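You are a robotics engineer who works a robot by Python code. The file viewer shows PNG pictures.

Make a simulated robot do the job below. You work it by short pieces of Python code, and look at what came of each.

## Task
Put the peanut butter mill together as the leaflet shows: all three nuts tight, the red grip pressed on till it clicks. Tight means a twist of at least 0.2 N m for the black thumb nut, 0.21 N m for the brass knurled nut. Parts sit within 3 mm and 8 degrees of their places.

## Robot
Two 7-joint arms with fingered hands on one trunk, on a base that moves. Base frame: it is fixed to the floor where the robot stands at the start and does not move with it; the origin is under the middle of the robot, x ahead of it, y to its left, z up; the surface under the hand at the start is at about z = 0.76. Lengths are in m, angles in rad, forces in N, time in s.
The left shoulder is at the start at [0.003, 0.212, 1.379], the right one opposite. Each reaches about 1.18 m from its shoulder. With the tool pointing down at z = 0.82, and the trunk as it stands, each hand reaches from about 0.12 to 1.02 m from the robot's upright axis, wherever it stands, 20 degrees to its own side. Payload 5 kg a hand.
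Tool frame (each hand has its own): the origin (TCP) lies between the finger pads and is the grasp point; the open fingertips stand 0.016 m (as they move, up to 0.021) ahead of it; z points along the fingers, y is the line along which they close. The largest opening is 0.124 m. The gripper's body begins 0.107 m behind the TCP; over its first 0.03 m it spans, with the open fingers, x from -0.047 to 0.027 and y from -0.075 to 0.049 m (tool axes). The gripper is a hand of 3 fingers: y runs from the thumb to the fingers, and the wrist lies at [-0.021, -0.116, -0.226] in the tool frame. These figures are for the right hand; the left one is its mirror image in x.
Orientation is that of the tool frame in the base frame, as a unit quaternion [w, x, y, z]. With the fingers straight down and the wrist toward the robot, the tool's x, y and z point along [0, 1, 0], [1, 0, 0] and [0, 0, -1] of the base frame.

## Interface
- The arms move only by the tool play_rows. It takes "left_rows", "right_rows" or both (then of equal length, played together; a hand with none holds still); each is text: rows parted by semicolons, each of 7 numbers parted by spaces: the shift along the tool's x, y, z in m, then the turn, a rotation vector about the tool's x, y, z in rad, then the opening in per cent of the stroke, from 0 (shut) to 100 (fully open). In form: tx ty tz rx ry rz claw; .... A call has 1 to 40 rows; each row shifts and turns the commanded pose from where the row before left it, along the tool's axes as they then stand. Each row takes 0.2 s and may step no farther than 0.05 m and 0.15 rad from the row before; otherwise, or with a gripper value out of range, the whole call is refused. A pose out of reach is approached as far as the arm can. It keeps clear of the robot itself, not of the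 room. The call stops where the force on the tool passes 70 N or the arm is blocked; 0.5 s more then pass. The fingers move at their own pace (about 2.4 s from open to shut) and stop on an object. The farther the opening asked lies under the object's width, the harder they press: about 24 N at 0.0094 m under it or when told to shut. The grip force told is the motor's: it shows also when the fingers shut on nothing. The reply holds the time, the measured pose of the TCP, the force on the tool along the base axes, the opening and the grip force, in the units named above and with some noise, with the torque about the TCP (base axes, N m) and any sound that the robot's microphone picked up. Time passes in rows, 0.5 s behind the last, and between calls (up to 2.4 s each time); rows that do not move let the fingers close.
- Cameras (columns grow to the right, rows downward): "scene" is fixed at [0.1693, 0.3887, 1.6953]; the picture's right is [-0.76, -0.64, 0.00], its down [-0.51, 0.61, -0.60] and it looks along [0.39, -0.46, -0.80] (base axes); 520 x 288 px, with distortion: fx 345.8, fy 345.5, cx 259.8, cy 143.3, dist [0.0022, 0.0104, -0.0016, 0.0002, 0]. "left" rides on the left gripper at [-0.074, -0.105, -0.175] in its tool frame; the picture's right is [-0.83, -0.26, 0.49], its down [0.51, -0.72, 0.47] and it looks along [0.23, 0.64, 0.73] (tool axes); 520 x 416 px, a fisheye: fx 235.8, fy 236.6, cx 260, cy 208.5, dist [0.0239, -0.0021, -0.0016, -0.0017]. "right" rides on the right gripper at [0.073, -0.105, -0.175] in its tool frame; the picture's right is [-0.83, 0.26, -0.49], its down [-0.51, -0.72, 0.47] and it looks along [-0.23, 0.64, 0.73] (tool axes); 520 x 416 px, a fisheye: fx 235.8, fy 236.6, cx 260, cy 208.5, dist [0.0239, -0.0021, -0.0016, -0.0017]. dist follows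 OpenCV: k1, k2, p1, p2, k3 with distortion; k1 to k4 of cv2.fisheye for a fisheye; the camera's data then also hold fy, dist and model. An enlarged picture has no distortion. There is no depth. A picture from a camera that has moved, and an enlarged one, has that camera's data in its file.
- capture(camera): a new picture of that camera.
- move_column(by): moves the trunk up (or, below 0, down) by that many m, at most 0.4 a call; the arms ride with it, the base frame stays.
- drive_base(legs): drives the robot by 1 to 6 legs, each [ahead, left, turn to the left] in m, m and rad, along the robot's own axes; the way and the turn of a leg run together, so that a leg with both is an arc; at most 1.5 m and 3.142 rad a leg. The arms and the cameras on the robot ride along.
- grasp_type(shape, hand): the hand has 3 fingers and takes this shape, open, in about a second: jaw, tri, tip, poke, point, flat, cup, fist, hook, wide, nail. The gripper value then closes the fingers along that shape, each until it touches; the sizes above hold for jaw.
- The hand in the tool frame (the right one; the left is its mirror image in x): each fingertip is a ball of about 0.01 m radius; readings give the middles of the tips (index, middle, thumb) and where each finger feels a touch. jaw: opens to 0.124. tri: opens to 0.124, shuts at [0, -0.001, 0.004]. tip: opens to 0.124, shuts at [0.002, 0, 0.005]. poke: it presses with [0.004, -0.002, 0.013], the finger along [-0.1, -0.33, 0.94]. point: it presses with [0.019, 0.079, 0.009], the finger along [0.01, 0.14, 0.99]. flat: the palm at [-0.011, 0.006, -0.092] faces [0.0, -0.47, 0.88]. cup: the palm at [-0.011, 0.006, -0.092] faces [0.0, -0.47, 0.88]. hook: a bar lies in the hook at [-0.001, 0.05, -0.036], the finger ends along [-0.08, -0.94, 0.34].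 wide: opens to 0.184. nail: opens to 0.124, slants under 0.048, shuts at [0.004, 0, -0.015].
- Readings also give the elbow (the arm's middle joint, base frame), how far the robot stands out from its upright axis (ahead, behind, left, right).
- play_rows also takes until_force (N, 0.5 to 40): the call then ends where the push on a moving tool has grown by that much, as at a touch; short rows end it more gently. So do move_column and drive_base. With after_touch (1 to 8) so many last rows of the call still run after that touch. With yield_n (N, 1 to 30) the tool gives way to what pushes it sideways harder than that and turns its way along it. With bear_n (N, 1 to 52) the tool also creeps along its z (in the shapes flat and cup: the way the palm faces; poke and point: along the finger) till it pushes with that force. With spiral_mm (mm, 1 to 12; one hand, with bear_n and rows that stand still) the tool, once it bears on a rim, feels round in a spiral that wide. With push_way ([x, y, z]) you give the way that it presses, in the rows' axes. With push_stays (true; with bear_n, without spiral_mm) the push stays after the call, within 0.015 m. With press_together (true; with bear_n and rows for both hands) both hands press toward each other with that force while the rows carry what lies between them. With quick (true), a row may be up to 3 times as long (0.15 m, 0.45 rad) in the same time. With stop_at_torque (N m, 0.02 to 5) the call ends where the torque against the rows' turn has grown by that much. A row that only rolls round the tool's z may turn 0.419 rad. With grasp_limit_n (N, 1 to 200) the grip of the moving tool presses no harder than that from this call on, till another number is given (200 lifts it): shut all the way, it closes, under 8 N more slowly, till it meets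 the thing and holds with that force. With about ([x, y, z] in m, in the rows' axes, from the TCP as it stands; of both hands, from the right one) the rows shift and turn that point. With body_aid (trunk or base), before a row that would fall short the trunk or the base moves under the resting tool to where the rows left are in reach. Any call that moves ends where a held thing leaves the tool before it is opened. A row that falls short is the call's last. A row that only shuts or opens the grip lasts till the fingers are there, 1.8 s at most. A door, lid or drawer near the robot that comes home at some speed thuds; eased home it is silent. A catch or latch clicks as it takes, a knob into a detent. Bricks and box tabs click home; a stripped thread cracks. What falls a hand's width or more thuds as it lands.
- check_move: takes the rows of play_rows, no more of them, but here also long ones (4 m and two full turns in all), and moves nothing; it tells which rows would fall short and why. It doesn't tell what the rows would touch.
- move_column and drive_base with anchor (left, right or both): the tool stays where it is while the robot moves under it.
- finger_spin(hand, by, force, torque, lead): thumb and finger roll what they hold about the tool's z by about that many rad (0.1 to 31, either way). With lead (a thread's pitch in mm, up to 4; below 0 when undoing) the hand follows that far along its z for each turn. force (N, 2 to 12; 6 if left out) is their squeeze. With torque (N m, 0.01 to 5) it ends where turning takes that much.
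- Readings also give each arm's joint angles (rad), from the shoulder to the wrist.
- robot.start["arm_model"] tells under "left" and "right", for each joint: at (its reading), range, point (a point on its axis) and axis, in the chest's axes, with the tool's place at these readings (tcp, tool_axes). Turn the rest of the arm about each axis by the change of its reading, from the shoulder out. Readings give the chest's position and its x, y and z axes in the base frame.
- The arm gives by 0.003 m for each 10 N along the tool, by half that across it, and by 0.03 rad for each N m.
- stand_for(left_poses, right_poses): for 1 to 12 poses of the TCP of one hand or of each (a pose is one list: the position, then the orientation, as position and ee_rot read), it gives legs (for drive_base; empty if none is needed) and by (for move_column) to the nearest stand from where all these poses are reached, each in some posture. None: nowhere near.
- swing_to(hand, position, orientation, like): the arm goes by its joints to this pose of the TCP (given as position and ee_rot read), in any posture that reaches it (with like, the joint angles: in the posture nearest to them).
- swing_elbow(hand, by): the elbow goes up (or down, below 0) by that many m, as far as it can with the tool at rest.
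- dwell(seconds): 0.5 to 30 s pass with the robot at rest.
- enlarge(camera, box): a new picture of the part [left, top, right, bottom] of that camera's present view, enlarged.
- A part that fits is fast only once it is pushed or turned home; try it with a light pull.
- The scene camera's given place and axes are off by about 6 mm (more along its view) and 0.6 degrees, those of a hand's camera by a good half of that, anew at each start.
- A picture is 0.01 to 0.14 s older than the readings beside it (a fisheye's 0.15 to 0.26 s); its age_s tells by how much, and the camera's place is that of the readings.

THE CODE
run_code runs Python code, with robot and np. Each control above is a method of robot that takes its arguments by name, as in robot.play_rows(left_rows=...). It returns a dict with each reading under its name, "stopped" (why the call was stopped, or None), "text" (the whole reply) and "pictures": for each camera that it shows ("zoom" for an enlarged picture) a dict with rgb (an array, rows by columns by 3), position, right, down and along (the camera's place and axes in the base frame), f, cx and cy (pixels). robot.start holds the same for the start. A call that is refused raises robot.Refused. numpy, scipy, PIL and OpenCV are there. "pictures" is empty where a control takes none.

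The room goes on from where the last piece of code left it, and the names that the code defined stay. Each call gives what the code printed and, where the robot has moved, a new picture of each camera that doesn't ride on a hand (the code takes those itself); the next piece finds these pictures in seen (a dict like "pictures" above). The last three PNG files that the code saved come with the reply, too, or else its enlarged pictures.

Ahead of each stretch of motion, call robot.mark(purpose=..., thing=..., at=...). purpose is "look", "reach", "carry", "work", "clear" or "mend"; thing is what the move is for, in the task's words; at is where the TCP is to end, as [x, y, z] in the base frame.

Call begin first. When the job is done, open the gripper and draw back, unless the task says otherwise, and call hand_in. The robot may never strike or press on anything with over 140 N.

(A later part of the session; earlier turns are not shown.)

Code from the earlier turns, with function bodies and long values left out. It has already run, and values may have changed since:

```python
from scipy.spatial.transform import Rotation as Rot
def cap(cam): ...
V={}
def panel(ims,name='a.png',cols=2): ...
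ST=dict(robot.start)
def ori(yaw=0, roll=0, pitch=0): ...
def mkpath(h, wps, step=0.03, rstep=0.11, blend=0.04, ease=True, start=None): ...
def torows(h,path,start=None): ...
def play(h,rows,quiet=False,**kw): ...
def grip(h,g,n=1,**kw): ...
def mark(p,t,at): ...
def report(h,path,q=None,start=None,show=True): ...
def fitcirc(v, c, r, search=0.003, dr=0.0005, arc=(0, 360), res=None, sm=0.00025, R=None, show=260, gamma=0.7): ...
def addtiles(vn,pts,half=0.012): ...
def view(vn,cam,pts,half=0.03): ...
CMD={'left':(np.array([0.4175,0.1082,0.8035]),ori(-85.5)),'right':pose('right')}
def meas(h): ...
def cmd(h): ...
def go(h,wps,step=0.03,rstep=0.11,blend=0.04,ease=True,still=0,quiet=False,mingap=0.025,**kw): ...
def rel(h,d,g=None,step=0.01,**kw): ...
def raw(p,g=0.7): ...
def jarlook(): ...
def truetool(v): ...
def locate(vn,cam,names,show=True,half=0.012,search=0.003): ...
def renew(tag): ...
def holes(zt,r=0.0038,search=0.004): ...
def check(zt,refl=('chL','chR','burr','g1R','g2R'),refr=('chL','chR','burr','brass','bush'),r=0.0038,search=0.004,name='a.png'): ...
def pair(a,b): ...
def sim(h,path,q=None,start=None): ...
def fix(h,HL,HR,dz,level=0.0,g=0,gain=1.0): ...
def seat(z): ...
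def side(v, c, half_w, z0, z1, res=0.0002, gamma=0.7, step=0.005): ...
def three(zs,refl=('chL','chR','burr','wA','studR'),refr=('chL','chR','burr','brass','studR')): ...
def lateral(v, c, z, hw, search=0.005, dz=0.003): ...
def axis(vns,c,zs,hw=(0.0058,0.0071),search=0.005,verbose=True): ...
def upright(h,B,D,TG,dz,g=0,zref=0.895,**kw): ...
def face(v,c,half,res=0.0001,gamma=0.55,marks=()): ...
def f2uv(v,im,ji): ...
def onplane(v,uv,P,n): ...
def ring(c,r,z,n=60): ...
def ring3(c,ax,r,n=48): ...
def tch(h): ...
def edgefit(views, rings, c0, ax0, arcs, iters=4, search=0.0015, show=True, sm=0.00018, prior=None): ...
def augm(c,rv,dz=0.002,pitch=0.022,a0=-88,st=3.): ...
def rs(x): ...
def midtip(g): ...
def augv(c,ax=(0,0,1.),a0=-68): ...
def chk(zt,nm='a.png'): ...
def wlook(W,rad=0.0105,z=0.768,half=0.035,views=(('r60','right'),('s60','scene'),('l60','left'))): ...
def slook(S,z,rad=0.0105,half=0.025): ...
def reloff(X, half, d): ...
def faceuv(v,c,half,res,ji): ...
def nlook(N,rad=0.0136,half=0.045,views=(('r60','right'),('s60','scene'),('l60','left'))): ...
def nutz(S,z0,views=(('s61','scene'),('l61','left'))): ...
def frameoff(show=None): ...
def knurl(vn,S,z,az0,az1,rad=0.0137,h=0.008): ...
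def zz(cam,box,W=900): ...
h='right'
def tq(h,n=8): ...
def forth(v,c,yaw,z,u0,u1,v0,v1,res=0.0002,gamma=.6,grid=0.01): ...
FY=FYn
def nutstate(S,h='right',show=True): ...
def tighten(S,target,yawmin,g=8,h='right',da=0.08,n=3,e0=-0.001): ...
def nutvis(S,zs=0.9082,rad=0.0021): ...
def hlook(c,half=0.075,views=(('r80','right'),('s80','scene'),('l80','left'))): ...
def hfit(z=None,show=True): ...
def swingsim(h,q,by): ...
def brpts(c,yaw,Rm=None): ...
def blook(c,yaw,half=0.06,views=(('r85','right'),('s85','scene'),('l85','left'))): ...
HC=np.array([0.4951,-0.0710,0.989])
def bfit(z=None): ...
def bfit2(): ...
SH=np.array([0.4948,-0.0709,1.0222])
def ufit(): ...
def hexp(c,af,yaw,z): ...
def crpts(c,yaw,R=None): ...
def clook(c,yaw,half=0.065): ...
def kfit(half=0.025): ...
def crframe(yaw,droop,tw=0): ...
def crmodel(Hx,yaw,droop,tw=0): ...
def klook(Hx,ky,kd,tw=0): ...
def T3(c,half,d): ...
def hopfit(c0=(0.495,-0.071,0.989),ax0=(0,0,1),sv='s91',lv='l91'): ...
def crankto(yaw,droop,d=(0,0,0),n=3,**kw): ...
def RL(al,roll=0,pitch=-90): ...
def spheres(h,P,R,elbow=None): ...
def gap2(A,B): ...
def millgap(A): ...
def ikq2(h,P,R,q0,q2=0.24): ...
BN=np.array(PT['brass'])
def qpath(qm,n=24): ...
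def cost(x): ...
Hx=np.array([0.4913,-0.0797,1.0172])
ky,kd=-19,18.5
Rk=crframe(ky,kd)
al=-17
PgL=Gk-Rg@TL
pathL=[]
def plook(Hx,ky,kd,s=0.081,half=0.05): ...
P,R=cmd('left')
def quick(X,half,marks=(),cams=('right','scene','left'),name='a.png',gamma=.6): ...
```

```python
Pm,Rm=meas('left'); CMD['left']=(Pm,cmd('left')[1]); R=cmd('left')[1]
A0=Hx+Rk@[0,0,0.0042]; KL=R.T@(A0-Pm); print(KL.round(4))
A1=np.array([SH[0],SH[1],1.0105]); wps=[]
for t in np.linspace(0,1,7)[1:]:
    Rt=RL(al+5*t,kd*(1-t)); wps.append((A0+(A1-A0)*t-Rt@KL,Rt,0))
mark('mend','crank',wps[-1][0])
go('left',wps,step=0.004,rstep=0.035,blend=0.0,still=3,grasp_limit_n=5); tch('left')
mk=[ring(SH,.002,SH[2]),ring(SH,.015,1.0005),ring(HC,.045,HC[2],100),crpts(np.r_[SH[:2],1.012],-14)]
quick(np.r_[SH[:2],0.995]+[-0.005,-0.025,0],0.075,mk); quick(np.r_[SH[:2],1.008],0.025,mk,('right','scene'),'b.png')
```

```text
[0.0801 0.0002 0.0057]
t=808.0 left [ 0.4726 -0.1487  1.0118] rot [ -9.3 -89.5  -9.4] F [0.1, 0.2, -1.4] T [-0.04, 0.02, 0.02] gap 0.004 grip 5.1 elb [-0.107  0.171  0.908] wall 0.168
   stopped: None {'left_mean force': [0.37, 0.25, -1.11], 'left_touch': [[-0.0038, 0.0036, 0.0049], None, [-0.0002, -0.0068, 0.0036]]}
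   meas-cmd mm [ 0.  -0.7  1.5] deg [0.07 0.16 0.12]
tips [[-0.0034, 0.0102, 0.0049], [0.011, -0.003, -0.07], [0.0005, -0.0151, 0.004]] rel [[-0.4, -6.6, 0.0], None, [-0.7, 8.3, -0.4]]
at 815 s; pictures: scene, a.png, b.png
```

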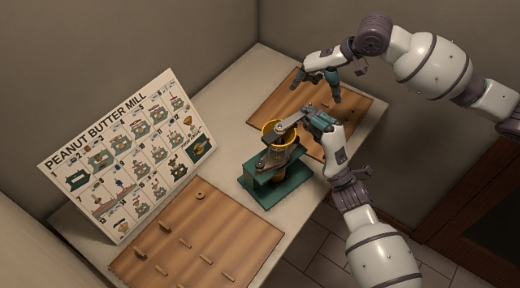

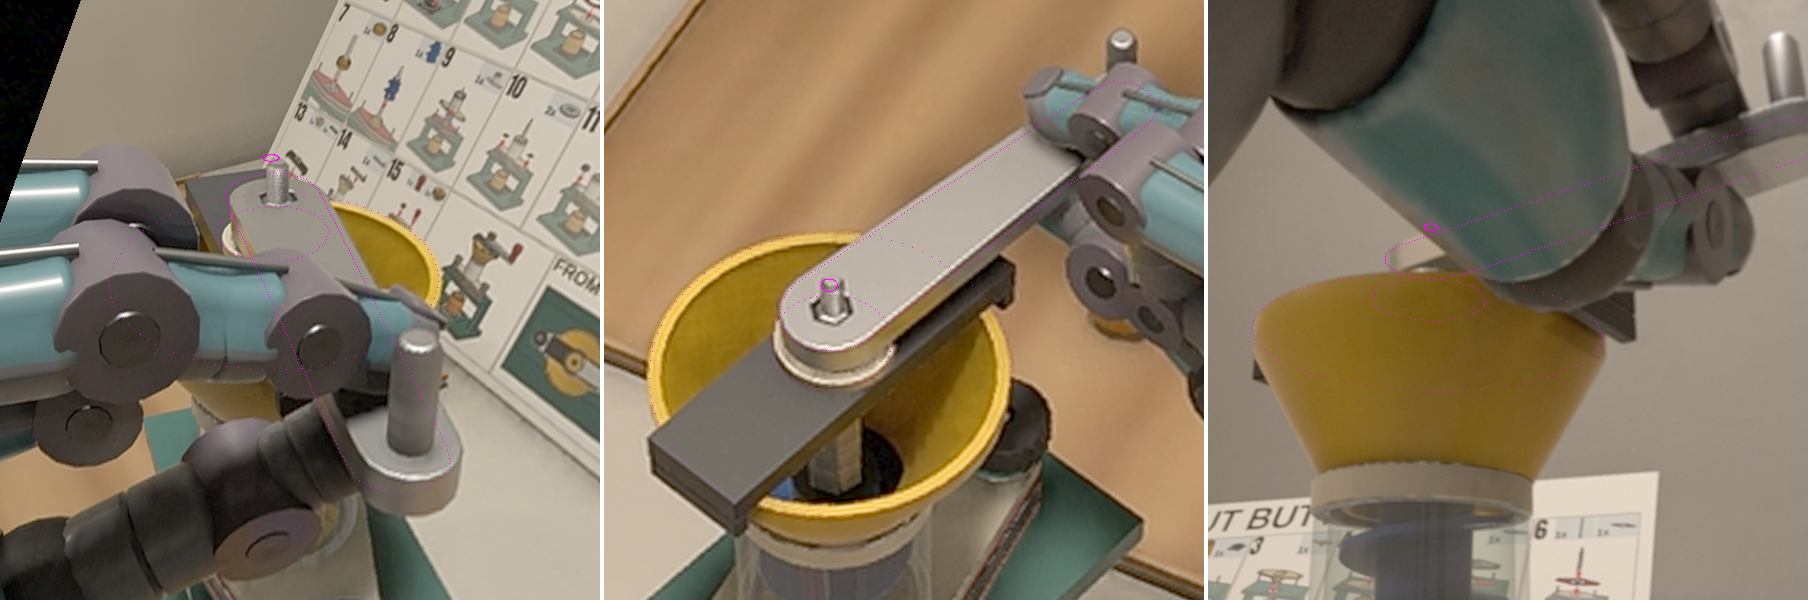

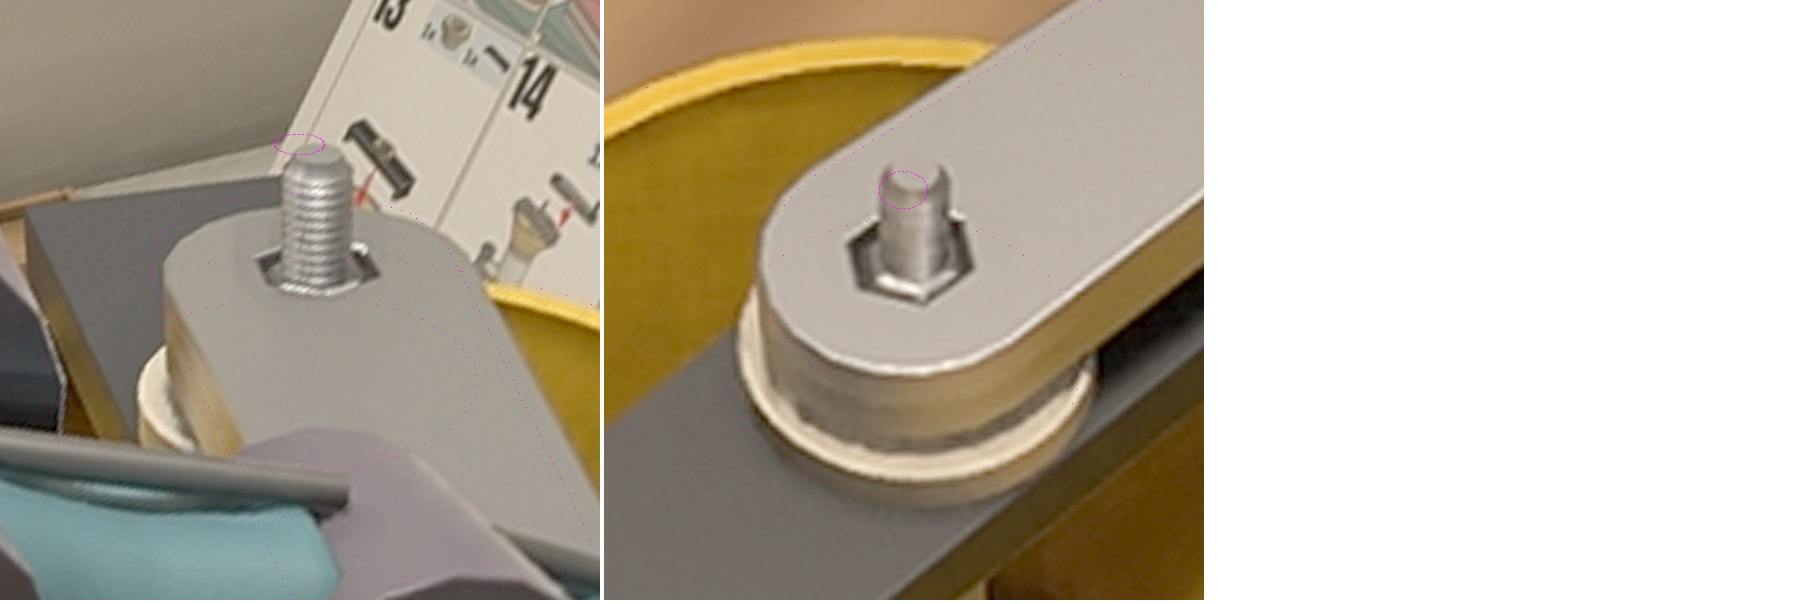

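```python
P,R=cmd('left'); A=P+R@KL; R2=RL(al+5+4.3,0)
go('left',[(A+[-0.0002,0.001,-0.0024]-R2@KL,R2,0)],step=0.002,rstep=0.025,still=2); tch('left')
CMD[h]=(meas(h)[0],ori(17.8)); Rn=ori(17.8); Pn=np.array([BN[0],BN[1],0.783])-Rn@np.array([0.001,-0.0005,0])
mark('reach','brass knurled nut',Pn)
go(h,[(Pn+[0,0,0.03],Rn,26)],step=0.018,still=3)
nlook(BN,rad=0.014,views=(('r60','right'),('s60','scene')))
quick(np.r_[SH[:2],0.995]+[-0.005,-0.025,0],0.075,[ring(SH,.002,SH[2]),ring(SH,.015,1.0005),ring(HC,.045,HC[2],100),crpts(np.r_[SH[:2],1.012],FY)],('scene','left'),'b.png')
```

```text
t=818.4 left [ 0.4777 -0.1488  1.0087] rot [ -6.3 -89.6  -5.8] F [0.1, -0.3, -2.4] T [-0.01, 0.0, 0.0] gap 0.0049 grip 5.1 elb [-0.092  0.171  0.909] wall 0.169
   stopped: None {'left_mean force': [-0.06, 0.02, -0.78], 'left_touch': [[-0.0031, 0.0019, 0.0045], None, [-0.0004, -0.0067, 0.0042]]}
   meas-cmd mm [-0.5 -0.3  0.8] deg [-0.33  0.25  0.02]
tips [[-0.0034, 0.0102, 0.0049], [0.011, -0.003, -0.07], [0.0003, -0.0153, 0.0026]] rel [[0.3, -8.3, -0.4], None, [-0.7, 8.6, 1.6]]
t=821.6 right [ 0.5307 -0.2907  0.8116] rot [ 0.   0.  17.8] F [-0.5, 0.7, -0.4] T [0.0, 0.01, 0.03] gap 0.0299 grip 0.1 elb [-0.003 -0.451  1.002] wall 0.076
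   stopped: None {'right_mean force': [-0.08, -0.04, -0.11]}
   meas-cmd mm [ 0.6  1.3 -1.4] deg [0.   0.   0.02]
in tool (read) [-0.1 -1.4 30.1] (cmd) [ 1.  -0.5 31.5] [[0.0013, 0.0262, 0.0061], [-0.013, -0.0049, -0.0571], [-0.0001, -0.0263, 0.0046]]
at 822 s; pictures: scene, a.png, b.png
```

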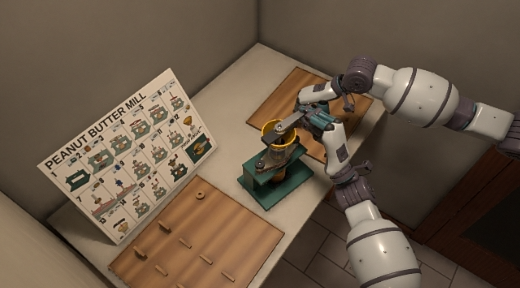

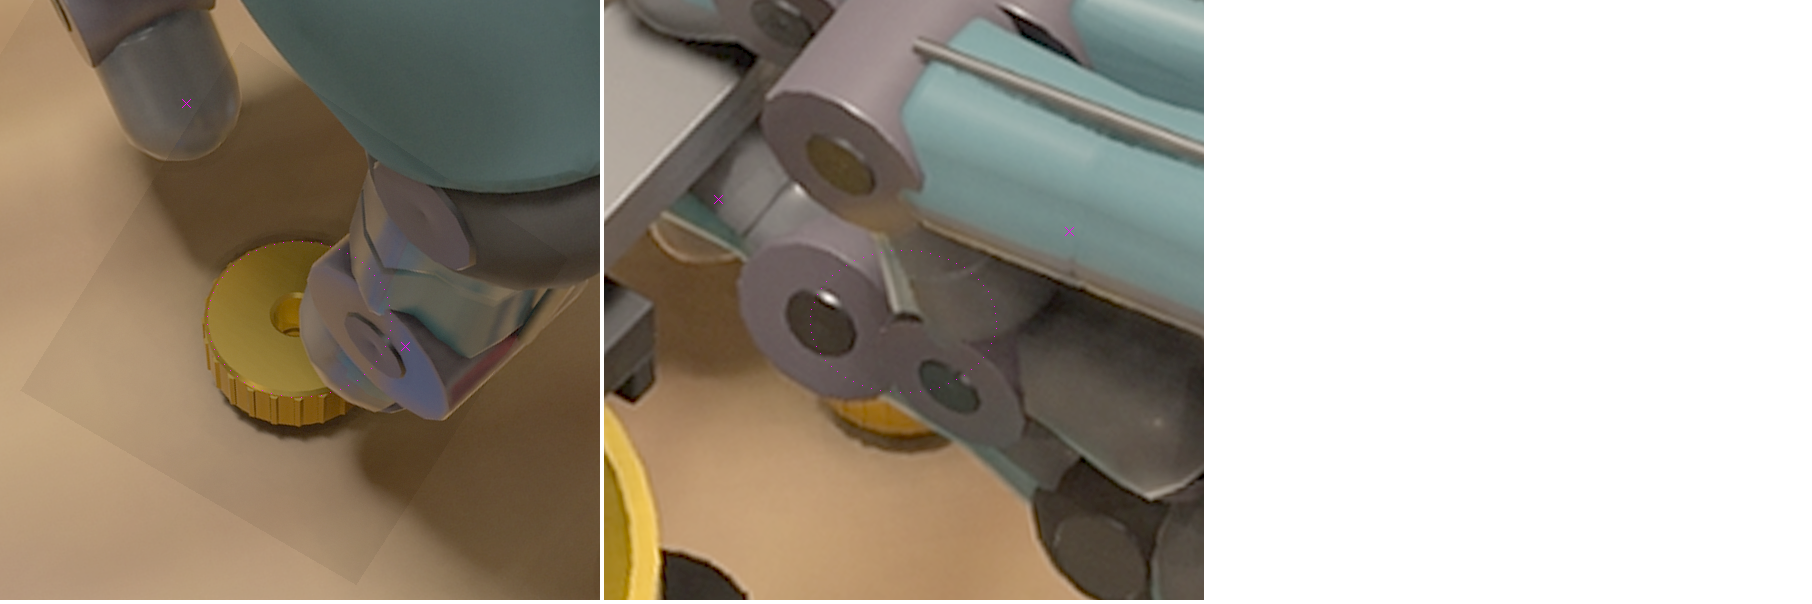

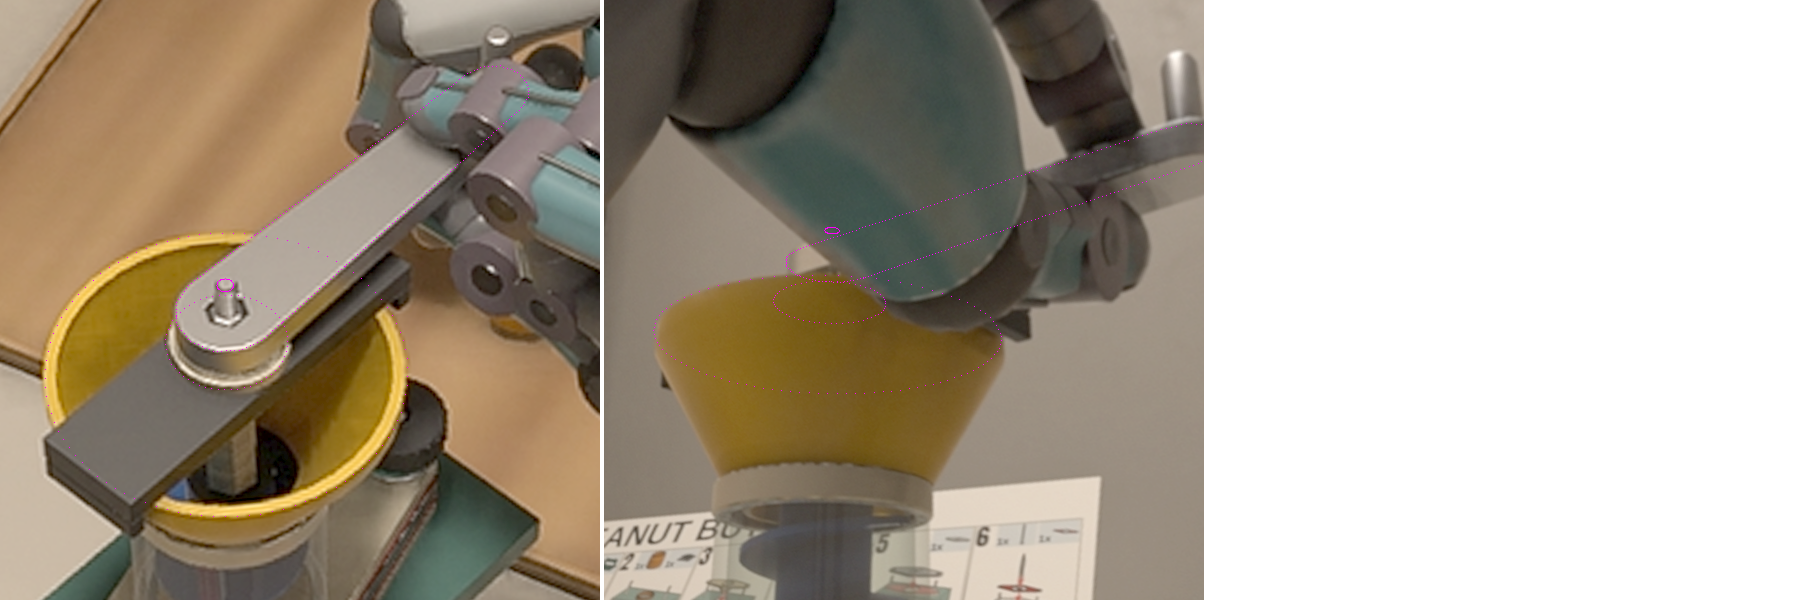

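```python
go(h,[(Pn+[-0.0004,-0.0008,0.0008],Rn,26)],step=0.007,still=2,until_force=3); tch(h)
Pm,Rm=meas(h); view('rv','right',[BN],0.02); cc,r_,im=fitcirc(V['rv'],BN,0.0137,search=0.003,dr=0.0004,arc=(30,150),show=400); n=Rm.T@(cc-Pm); print('vision',(n*1000).round(1),r_,'read',(Rm.T@(BN-Pm)*1000).round(1))
nlook(BN,rad=0.014,half=0.035,views=(('r60','right'),)); panel([im],'b.png',1)
```

```text
t=823.5 right [ 0.5312 -0.2939  0.7835] rot [ 0.   0.  17.8] F [-0.8, -0.4, 0.8] T [-0.01, -0.02, -0.02] gap 0.03 grip 0.0 elb [-0.007 -0.445  1.   ] wall 0.082
   stopped: None {'right_mean force': [-0.28, -0.18, 0.56], 'right_touch': [[0.006, 0.0284, 0.0168], None, None]}
   meas-cmd mm [ 1.5 -1.1 -0.3] deg [0.   0.   0.02]
tips [[0.0013, 0.0262, 0.0061], [-0.013, -0.0049, -0.0571], [-0.0001, -0.0263, 0.0046]] rel [[4.7, 2.2, 10.7], None, None]
vision [ 5.2 -0.5  2. ] 0.01325982142857143 read [ 3.1 -0.9  2. ]
in tool (read) [ 3.1 -0.9  2. ] (cmd) [1.6 0.1 2.3] [[0.0013, 0.0262, 0.0061], [-0.013, -0.0049, -0.0571], [-0.0001, -0.0263, 0.0046]]
at 824 s; pictures: scene, a.png, b.png
```

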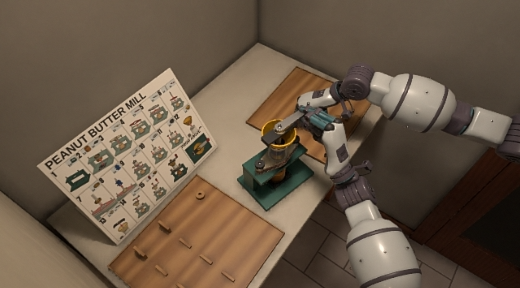

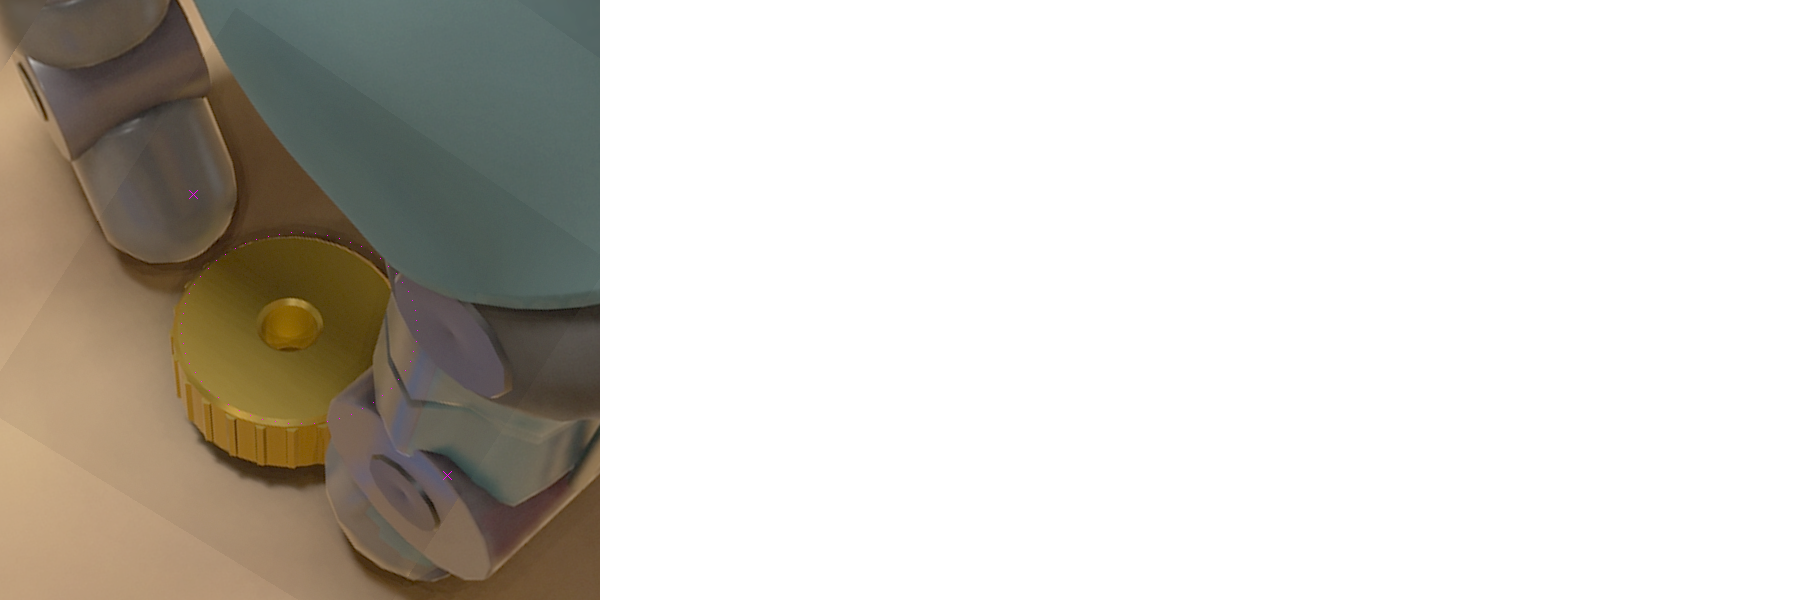

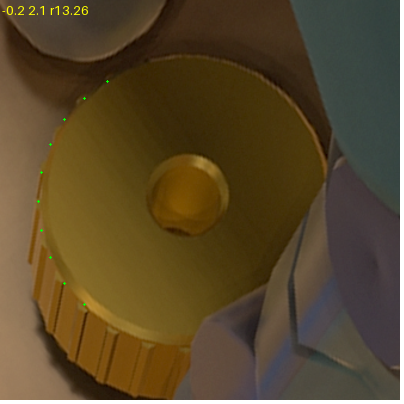

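```python
P,R=cmd(h); go(h,[(P+R@[0.0025,0,-0.0005],R,22)],step=0.003,still=1,quiet=True)
print('read',(meas(h)[1].T@(BN-meas(h)[0])*1000).round(1))
grip(h,8,2,grasp_limit_n=6); tch(h); Pg=meas(h)[0].copy()
if ST['stopped']: CMD[h]=(Pg,R)
mark('carry','brass knurled nut',[SH[0],SH[1],1.03])
rel(h,[0,0,0.03],step=0.01,still=2); tch(h)
N1=BN+(meas(h)[0]-Pg); nlook(N1,rad=0.014,half=0.035,views=(('r60','right'),('s60','scene'),('l60','left')))
# plan the carry past the left hand
AL=spheres('left',*meas('left'),np.array(ST['left_elbow']))
NO=np.array([0.001,-0.0003,0.002])
def chkpath(wps,**k):
    p=mkpath(h,wps,start=cmd(h),**k); o=sim(h,p,start=cmd(h)); report(h,p,start=cmd(h))
    print([ (gap2(spheres(h,P_,R_,pts[3]),AL)[0],millgap(spheres(h,P_,R_))[0]) for (P_,R_,g),(q,pts) in zip(p,o)])
for yw in(-10,-20):
    Rp=ori(yw); Pp=np.array([SH[0],SH[1],1.046])-Rp@NO; Pp[2]=1.048
    wps=[([0.545,-0.29,0.93],ori(15),8),([0.56,-0.24,1.09],ori(8),8),([0.535,-0.12,1.125],ori(yw+5),8),(Pp+[0.003,0,0.035],Rp,8),(Pp,Rp,8),(Pp-[0,0,.024],Rp,8)]
    chkpath(wps,step=[0.03,0.03,0.028,0.02,0.01,0.01],blend=[0.04,0.04,0.03,0.012,0])
```

```text
read [-0.3 -1.9  2. ]
t=825.3 right [ 0.5311 -0.2904  0.7834] rot [ 0.   0.  17.8] F [-0.2, 0.4, -0.4] T [-0.02, -0.02, -0.02] gap 0.0227 grip 5.9 elb [-0.008 -0.444  0.998] wall 0.082
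   stopped: None {'right_mean force': [-0.19, 0.31, -0.42], 'right_touch': [[0.0022, 0.0143, 0.0047], None, [0.0008, -0.0137, 0.0032]]}
tips [[0.0019, 0.0211, 0.0047], [-0.013, -0.0031, -0.0699], [-0.0003, -0.0226, 0.0022]] rel [[0.3, -6.8, 0.0], None, [1.1, 8.9, 1.0]]
t=826.8 right [ 0.5314 -0.2907  0.8123] rot [-0.1  0.1 17.8] F [-0.3, 0.3, -0.4] T [0.0, 0.0, 0.01] gap 0.0208 grip 6.5 elb [-0.002 -0.451  1.002] wall 0.075
   stopped: None {'right_mean force': [0.04, 0.0, -0.37], 'right_touch': [[0.0014, 0.0141, 0.0045], None, [0.0005, -0.0144, 0.0039]]}
   meas-cmd mm [ 2.4 -0.3 -2. ] deg [-0.09  0.07  0.02]
tips [[0.0018, 0.0209, 0.0063], [-0.0126, -0.0029, -0.0715], [-0.0003, -0.0222, 0.0037]] rel [[-0.4, -6.8, -1.8], None, [0.8, 7.8, 0.2]]
in tool (read) [-0.2 -1.9  1.9] (cmd) [-1.2  0.3  3.9] [[0.0018, 0.0209, 0.0063], [-0.0126, -0.0029, -0.0715], [-0.0003, -0.0222, 0.0037]]
  sim: rows 25 elbow gap 0.062 wrist gap 0.192 joint margin 0.16 end elbow [ 0.103 -0.335  1.019] q [ 0.75  0.27 -0.6   1.85  0.13 -1.76  0.77]
[(0.08, 0.135), (0.071, 0.135), (0.066, 0.14), (0.068, 0.149), (0.075, 0.153), (0.086, 0.153), (0.101, 0.148), (0.099, 0.142), (0.096, 0.141), (0.093, 0.14), (0.083, 0.132), (0.072, 0.121), (0.066, 0.112), (0.068, 0.11), (0.068, 0.106), (0.065, 0.097), (0.056, 0.085), (0.052, 0.074), (0.048, 0.062), (0.044, 0.053), (0.041, 0.043), (0.038, 0.033), (0.036, 0.023), (0.034, 0.015), (0.034, 0.011)]
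  sim: rows 25 elbow gap 0.062 wrist gap 0.192 joint margin 0.08 end elbow [ 0.108 -0.318  1.019] q [ 0.76  0.24 -0.61  1.83  0.04 -1.84  0.9 ]
[(0.08, 0.135), (0.071, 0.135), (0.066, 0.14), (0.068, 0.149), (0.075, 0.153), (0.086, 0.153), (0.101, 0.148), (0.099, 0.142), (0.096, 0.141), (0.093, 0.14), (0.083, 0.132), (0.071, 0.12), (0.066, 0.111), (0.069, 0.11), (0.07, 0.106), (0.067, 0.097), (0.059, 0.085), (0.055, 0.074), (0.052, 0.062), (0.049, 0.053), (0.046, 0.043), (0.044, 0.033), (0.042, 0.023), (0.041, 0.015), (0.038, 0.011)]
at 827 s; pictures: scene, a.png
```

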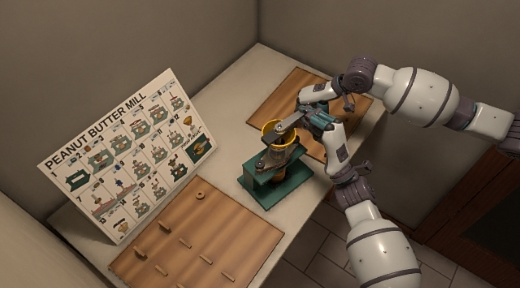

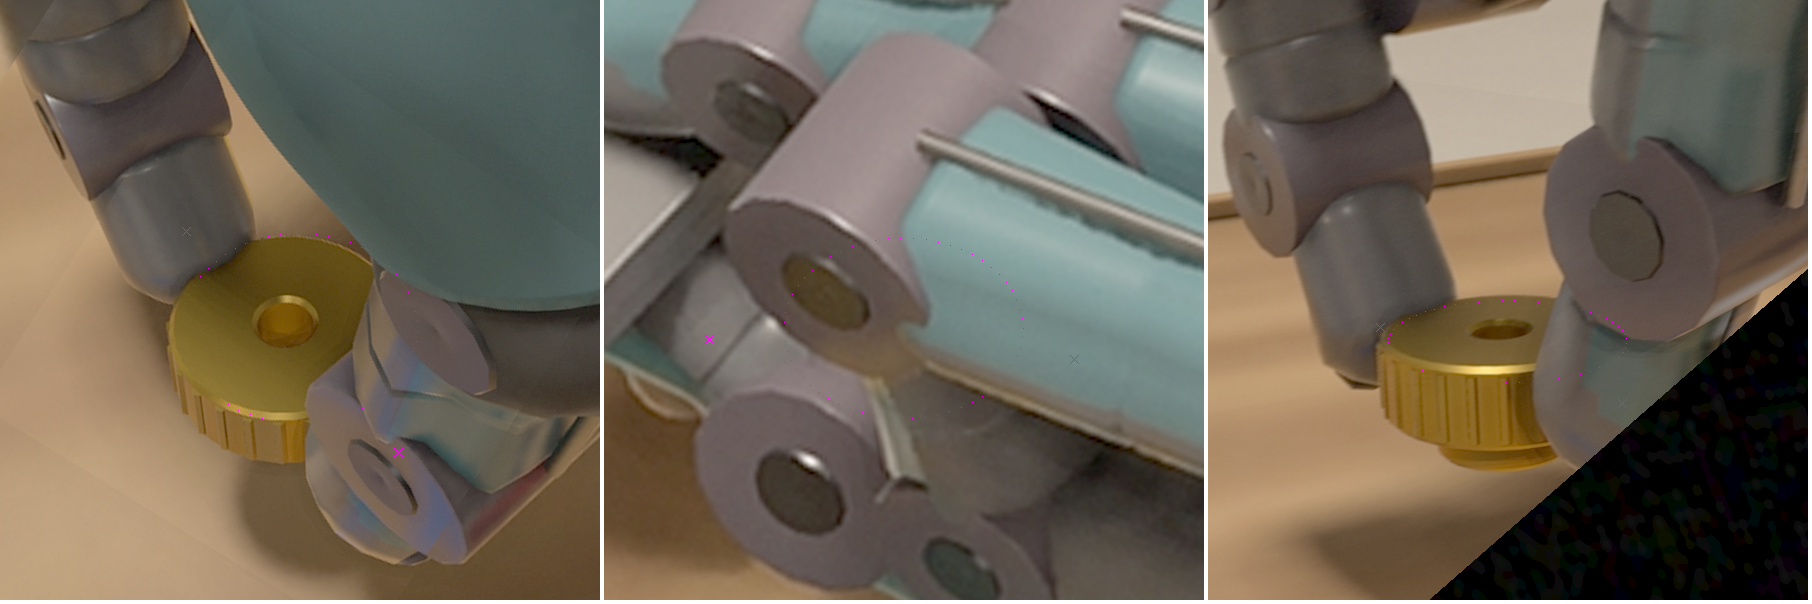

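```python
import inspect
a=cap('scene'); b=cap('right'); c=cap('left')
panel([raw(a).resize((936,518)),raw(b).resize((650,520)),raw(c).resize((650,520))],'a.png',2)
```

```text
at 827 s; pictures: a.png
```

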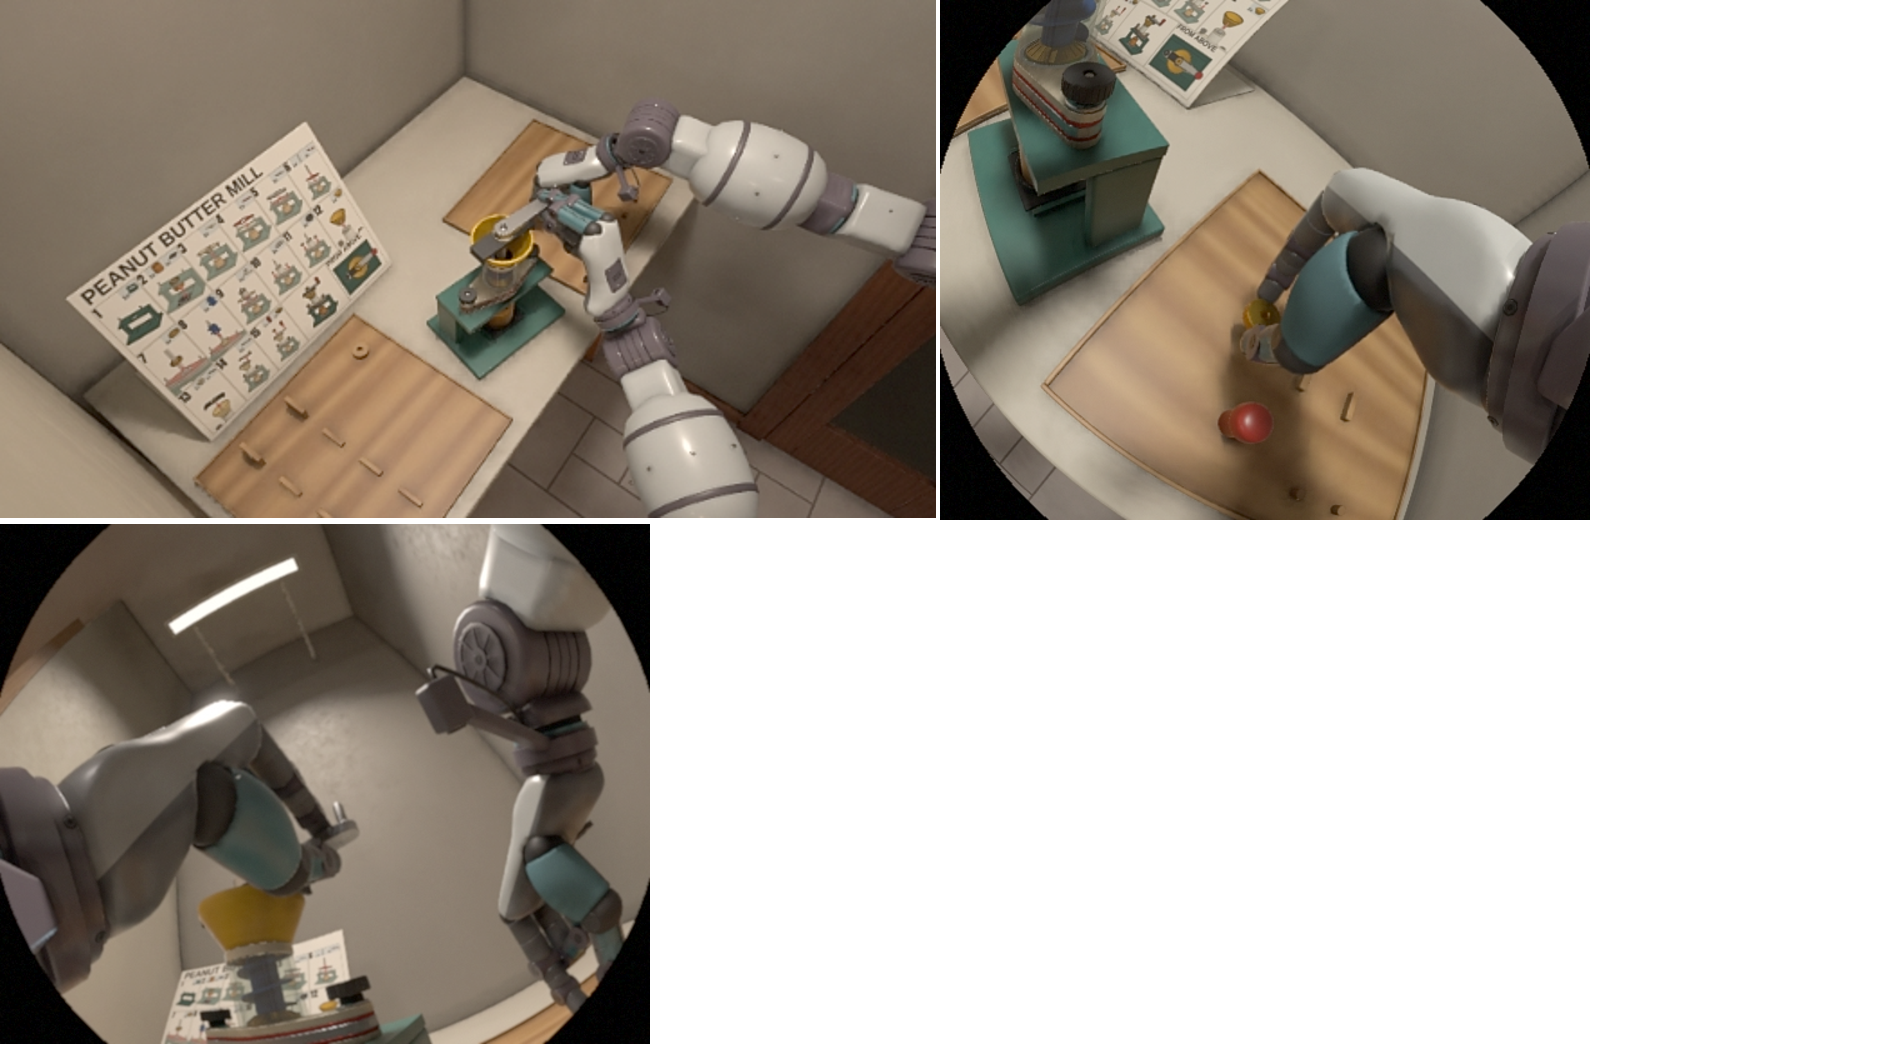

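```python
im1=zz('scene',[135,130,225,205],900)
im2=zz('right',[205,305,285,370],900)
im3=zz('right',[215,220,300,300],700)
panel([im1,im2,im3],'a.png',2)
```

```text
at 827 s; pictures: a.png
```

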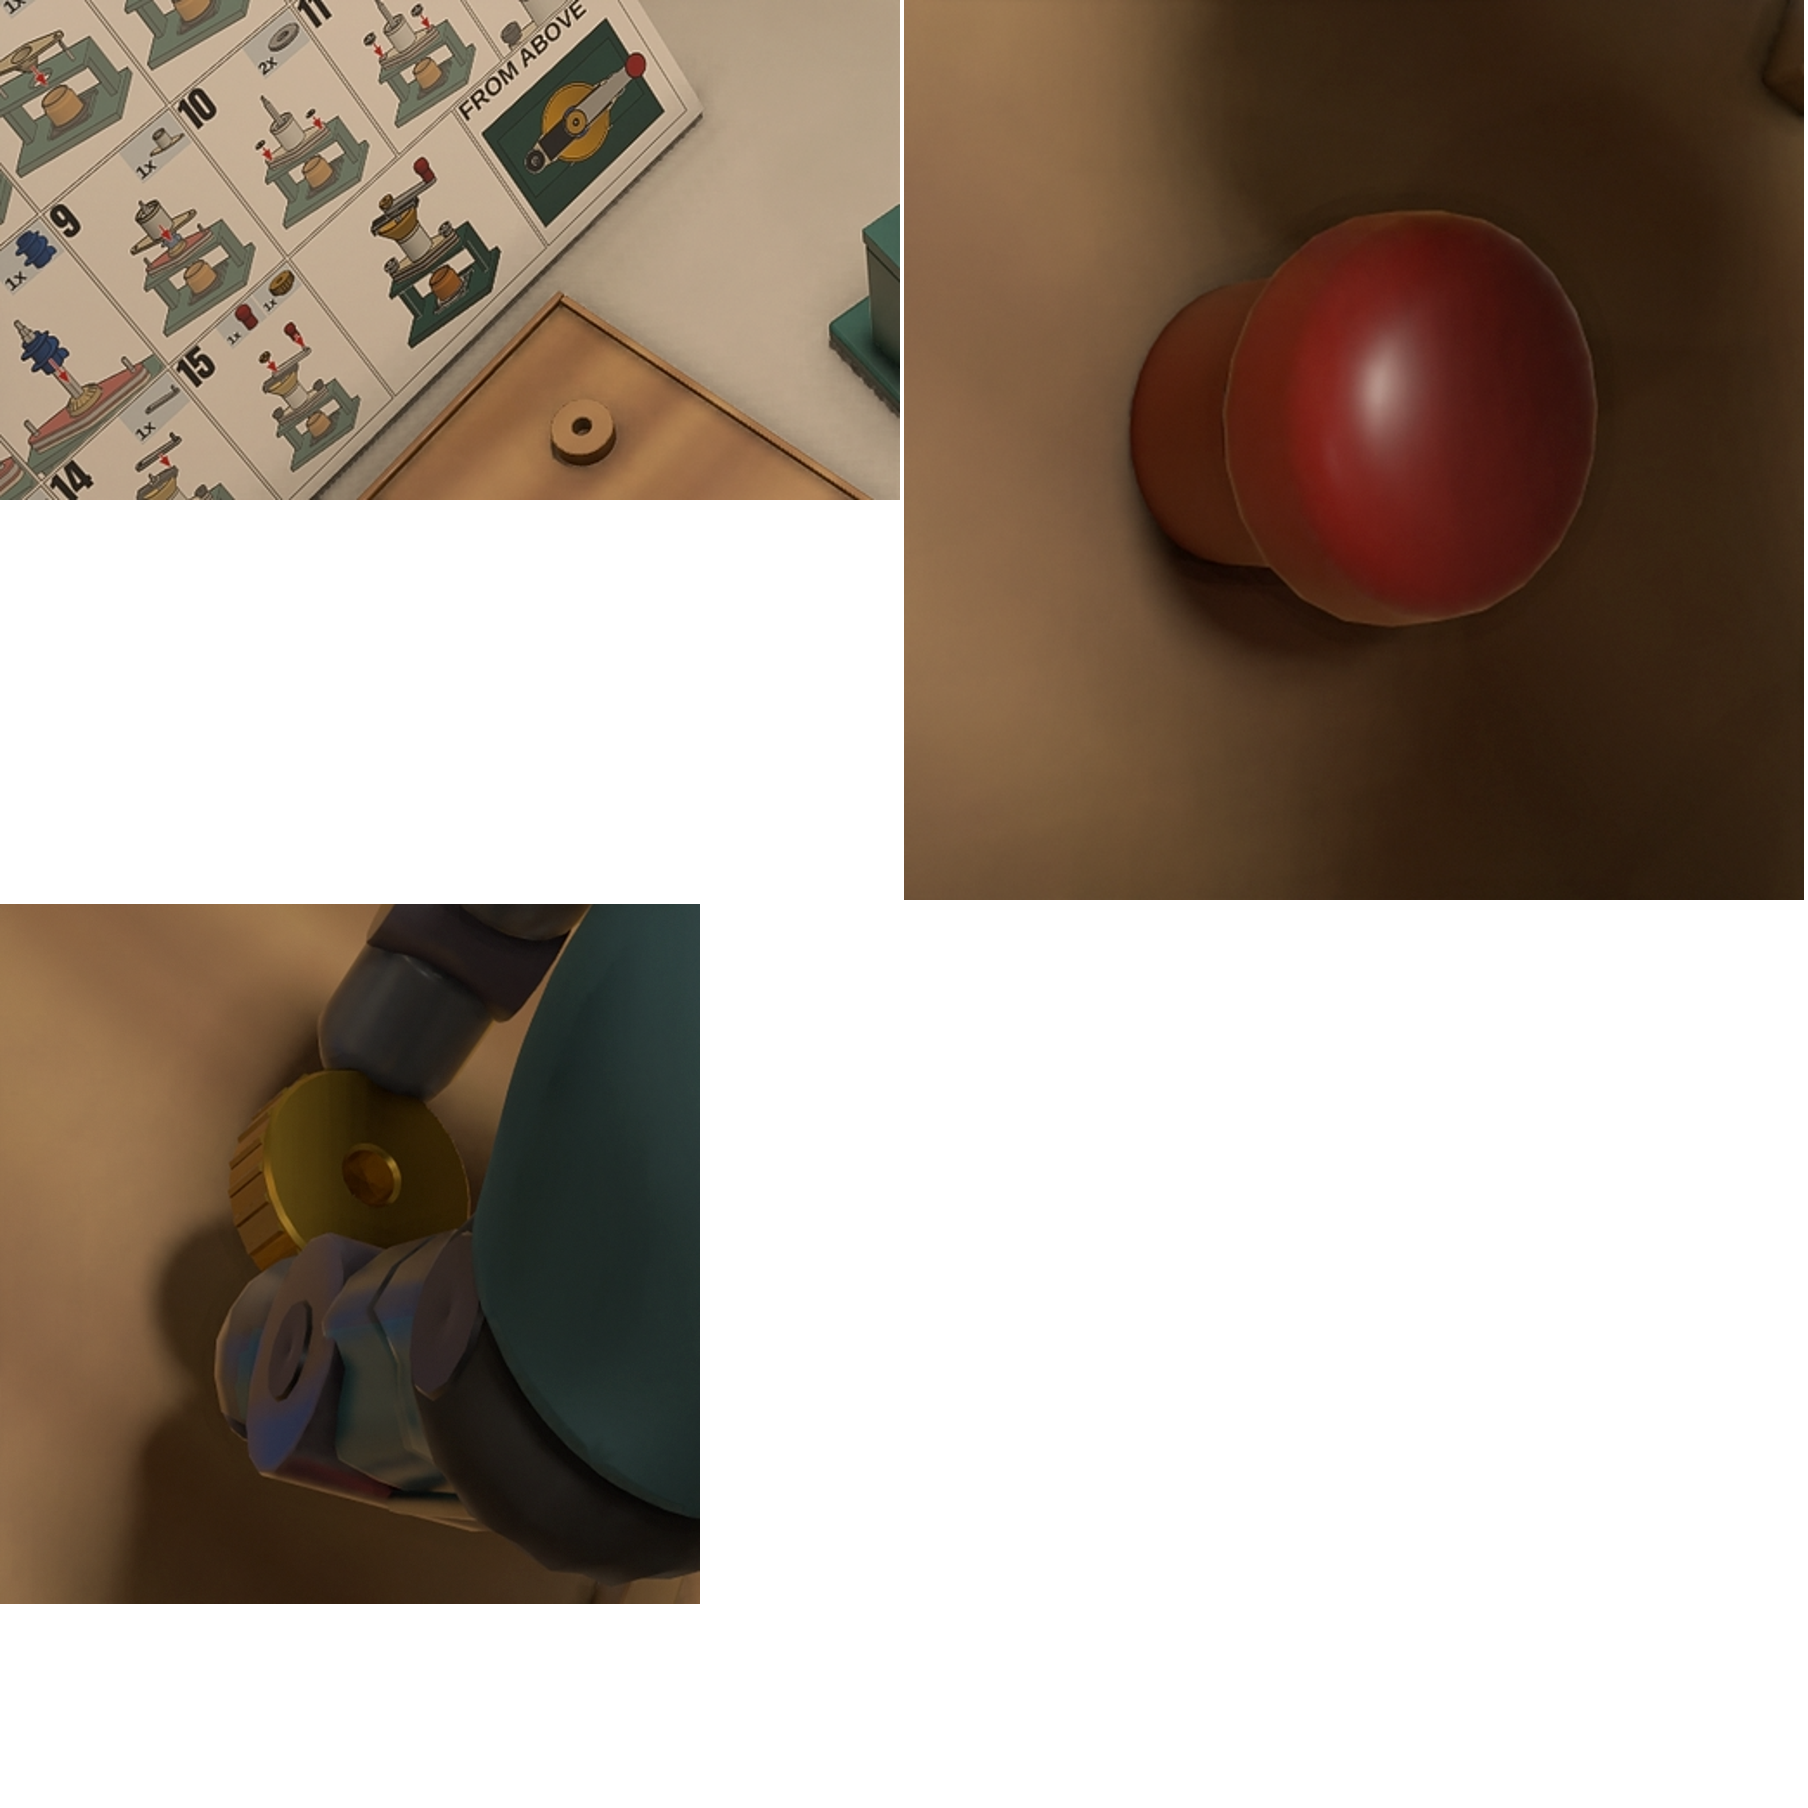

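```python
h='right'
view('rg1','right',[[0.467,-0.327,0.795]],0.03)
CMD['right']=(meas('right')[0],ori(17.8))
print(NO, SH)
for yw in (0,10,20):
    Rp=ori(yw); Pp=np.array([SH[0],SH[1],0])-Rp@np.array([NO[0],NO[1],0]); Pp[2]=1.048
    wps=[([0.545,-0.29,0.93],ori(17),8),([0.56,-0.24,1.09],ori(12),8),([0.535,-0.12,1.125],ori((yw+8)/2),8),(Pp+[0.003,0,0.035],Rp,8),(Pp,Rp,8)]
    print(yw); chkpath(wps,step=[0.03,0.03,0.028,0.02,0.01],blend=[0.04,0.04,0.03,0.012])
```

```text
[ 0.001  -0.0003  0.002 ] [ 0.4948 -0.0709  1.0222]
0
  sim: rows 23 elbow gap 0.058 wrist gap 0.192 joint margin 0.23 end elbow [ 0.111 -0.351  1.031] q [ 0.78  0.3  -0.58  1.88  0.26 -1.72  0.64]
[(0.08, 0.135), (0.073, 0.135), (0.068, 0.141), (0.071, 0.15), (0.078, 0.152), (0.087, 0.151), (0.101, 0.147), (0.102, 0.145), (0.098, 0.142), (0.095, 0.142), (0.088, 0.136), (0.076, 0.125), (0.068, 0.115), (0.067, 0.111), (0.068, 0.108), (0.065, 0.101), (0.058, 0.089), (0.051, 0.078), (0.046, 0.066), (0.042, 0.057), (0.037, 0.047), (0.035, 0.039), (0.033, 0.035)]
10
  sim: rows 23 elbow gap 0.058 wrist gap 0.192 joint margin 0.29 end elbow [ 0.108 -0.364  1.034] q [ 0.78  0.33 -0.56  1.88  0.38 -1.65  0.49]
[(0.08, 0.135), (0.073, 0.135), (0.068, 0.141), (0.071, 0.15), (0.078, 0.152), (0.087, 0.151), (0.101, 0.147), (0.102, 0.145), (0.098, 0.142), (0.095, 0.142), (0.088, 0.137), (0.077, 0.126), (0.068, 0.116), (0.067, 0.112), (0.067, 0.108), (0.064, 0.1), (0.057, 0.089), (0.049, 0.078), (0.043, 0.066), (0.038, 0.057), (0.034, 0.047), (0.03, 0.039), (0.029, 0.035)]
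20
  sim: rows 23 elbow gap 0.058 wrist gap 0.192 joint margin 0.33 end elbow [ 0.108 -0.375  1.038] q [ 0.78  0.35 -0.54  1.86  0.5  -1.59  0.34]
[(0.08, 0.135), (0.073, 0.135), (0.068, 0.141), (0.071, 0.15), (0.078, 0.152), (0.087, 0.151), (0.101, 0.147), (0.102, 0.145), (0.098, 0.142), (0.095, 0.142), (0.088, 0.137), (0.077, 0.126), (0.069, 0.117), (0.067, 0.112), (0.067, 0.109), (0.063, 0.1), (0.057, 0.089), (0.048, 0.078), (0.041, 0.066), (0.036, 0.057), (0.031, 0.047), (0.027, 0.039), (0.025, 0.035)]
at 827 s; pictures: 2922_zoom.png
```

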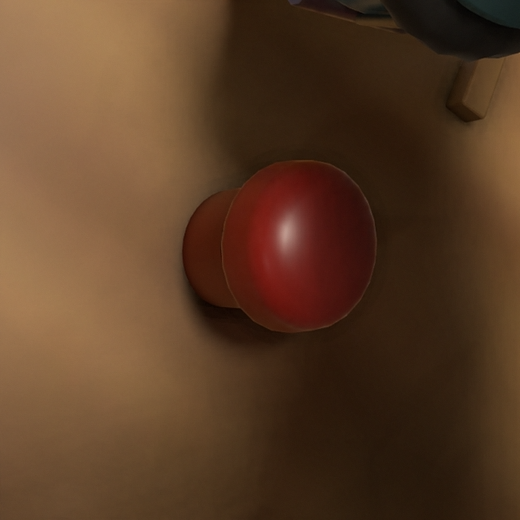

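```python
Rp=ori(17.8); Pp=np.array([SH[0],SH[1],0])-Rp@np.array([NO[0],NO[1],0]); Pp[2]=1.048
mark('carry','brass knurled nut',[Pp[0],Pp[1],1.037])
wps=[([0.545,-0.29,0.93],Rp,8),([0.56,-0.24,1.09],Rp,8),([0.535,-0.12,1.125],Rp,8),(Pp+[0.003,0,0.035],Rp,8),(Pp,Rp,8)]
r=go(h,wps,step=[0.03,0.03,0.028,0.02,0.01],blend=[0.04,0.04,0.03,0.012],still=3)
Pm,Rm=meas(h); Nn=Pm+Rm@NO; print(Nn)
X=np.array([SH[0],SH[1],1.028])
quick(X,0.035,marks=[ring(Nn,.014,Nn[2]),ring(Nn,.003,Nn[2]),ring(SH,.003,SH[2]),ring(Nn,.007,Nn[2]-.015)])
```

```text
t=832.1 right [ 0.4937 -0.0706  1.0479] rot [ 0.   0.  17.8] F [0.0, 0.6, -1.7] T [0.03, 0.0, -0.02] gap 0.0234 grip 6.3 elb [ 0.11  -0.373  1.038] wall 0.164
   stopped: None {'right_mean force': [0.01, -0.25, -0.53], 'right_touch': [[0.0003, 0.0141, 0.0054], None, [0.0011, -0.014, 0.0042]]}
   meas-cmd mm [-1.7  1.2 -0.1] deg [0.   0.   0.02]
[ 0.4931 -0.0697  1.0459]
at 832 s; pictures: scene, a.png
```

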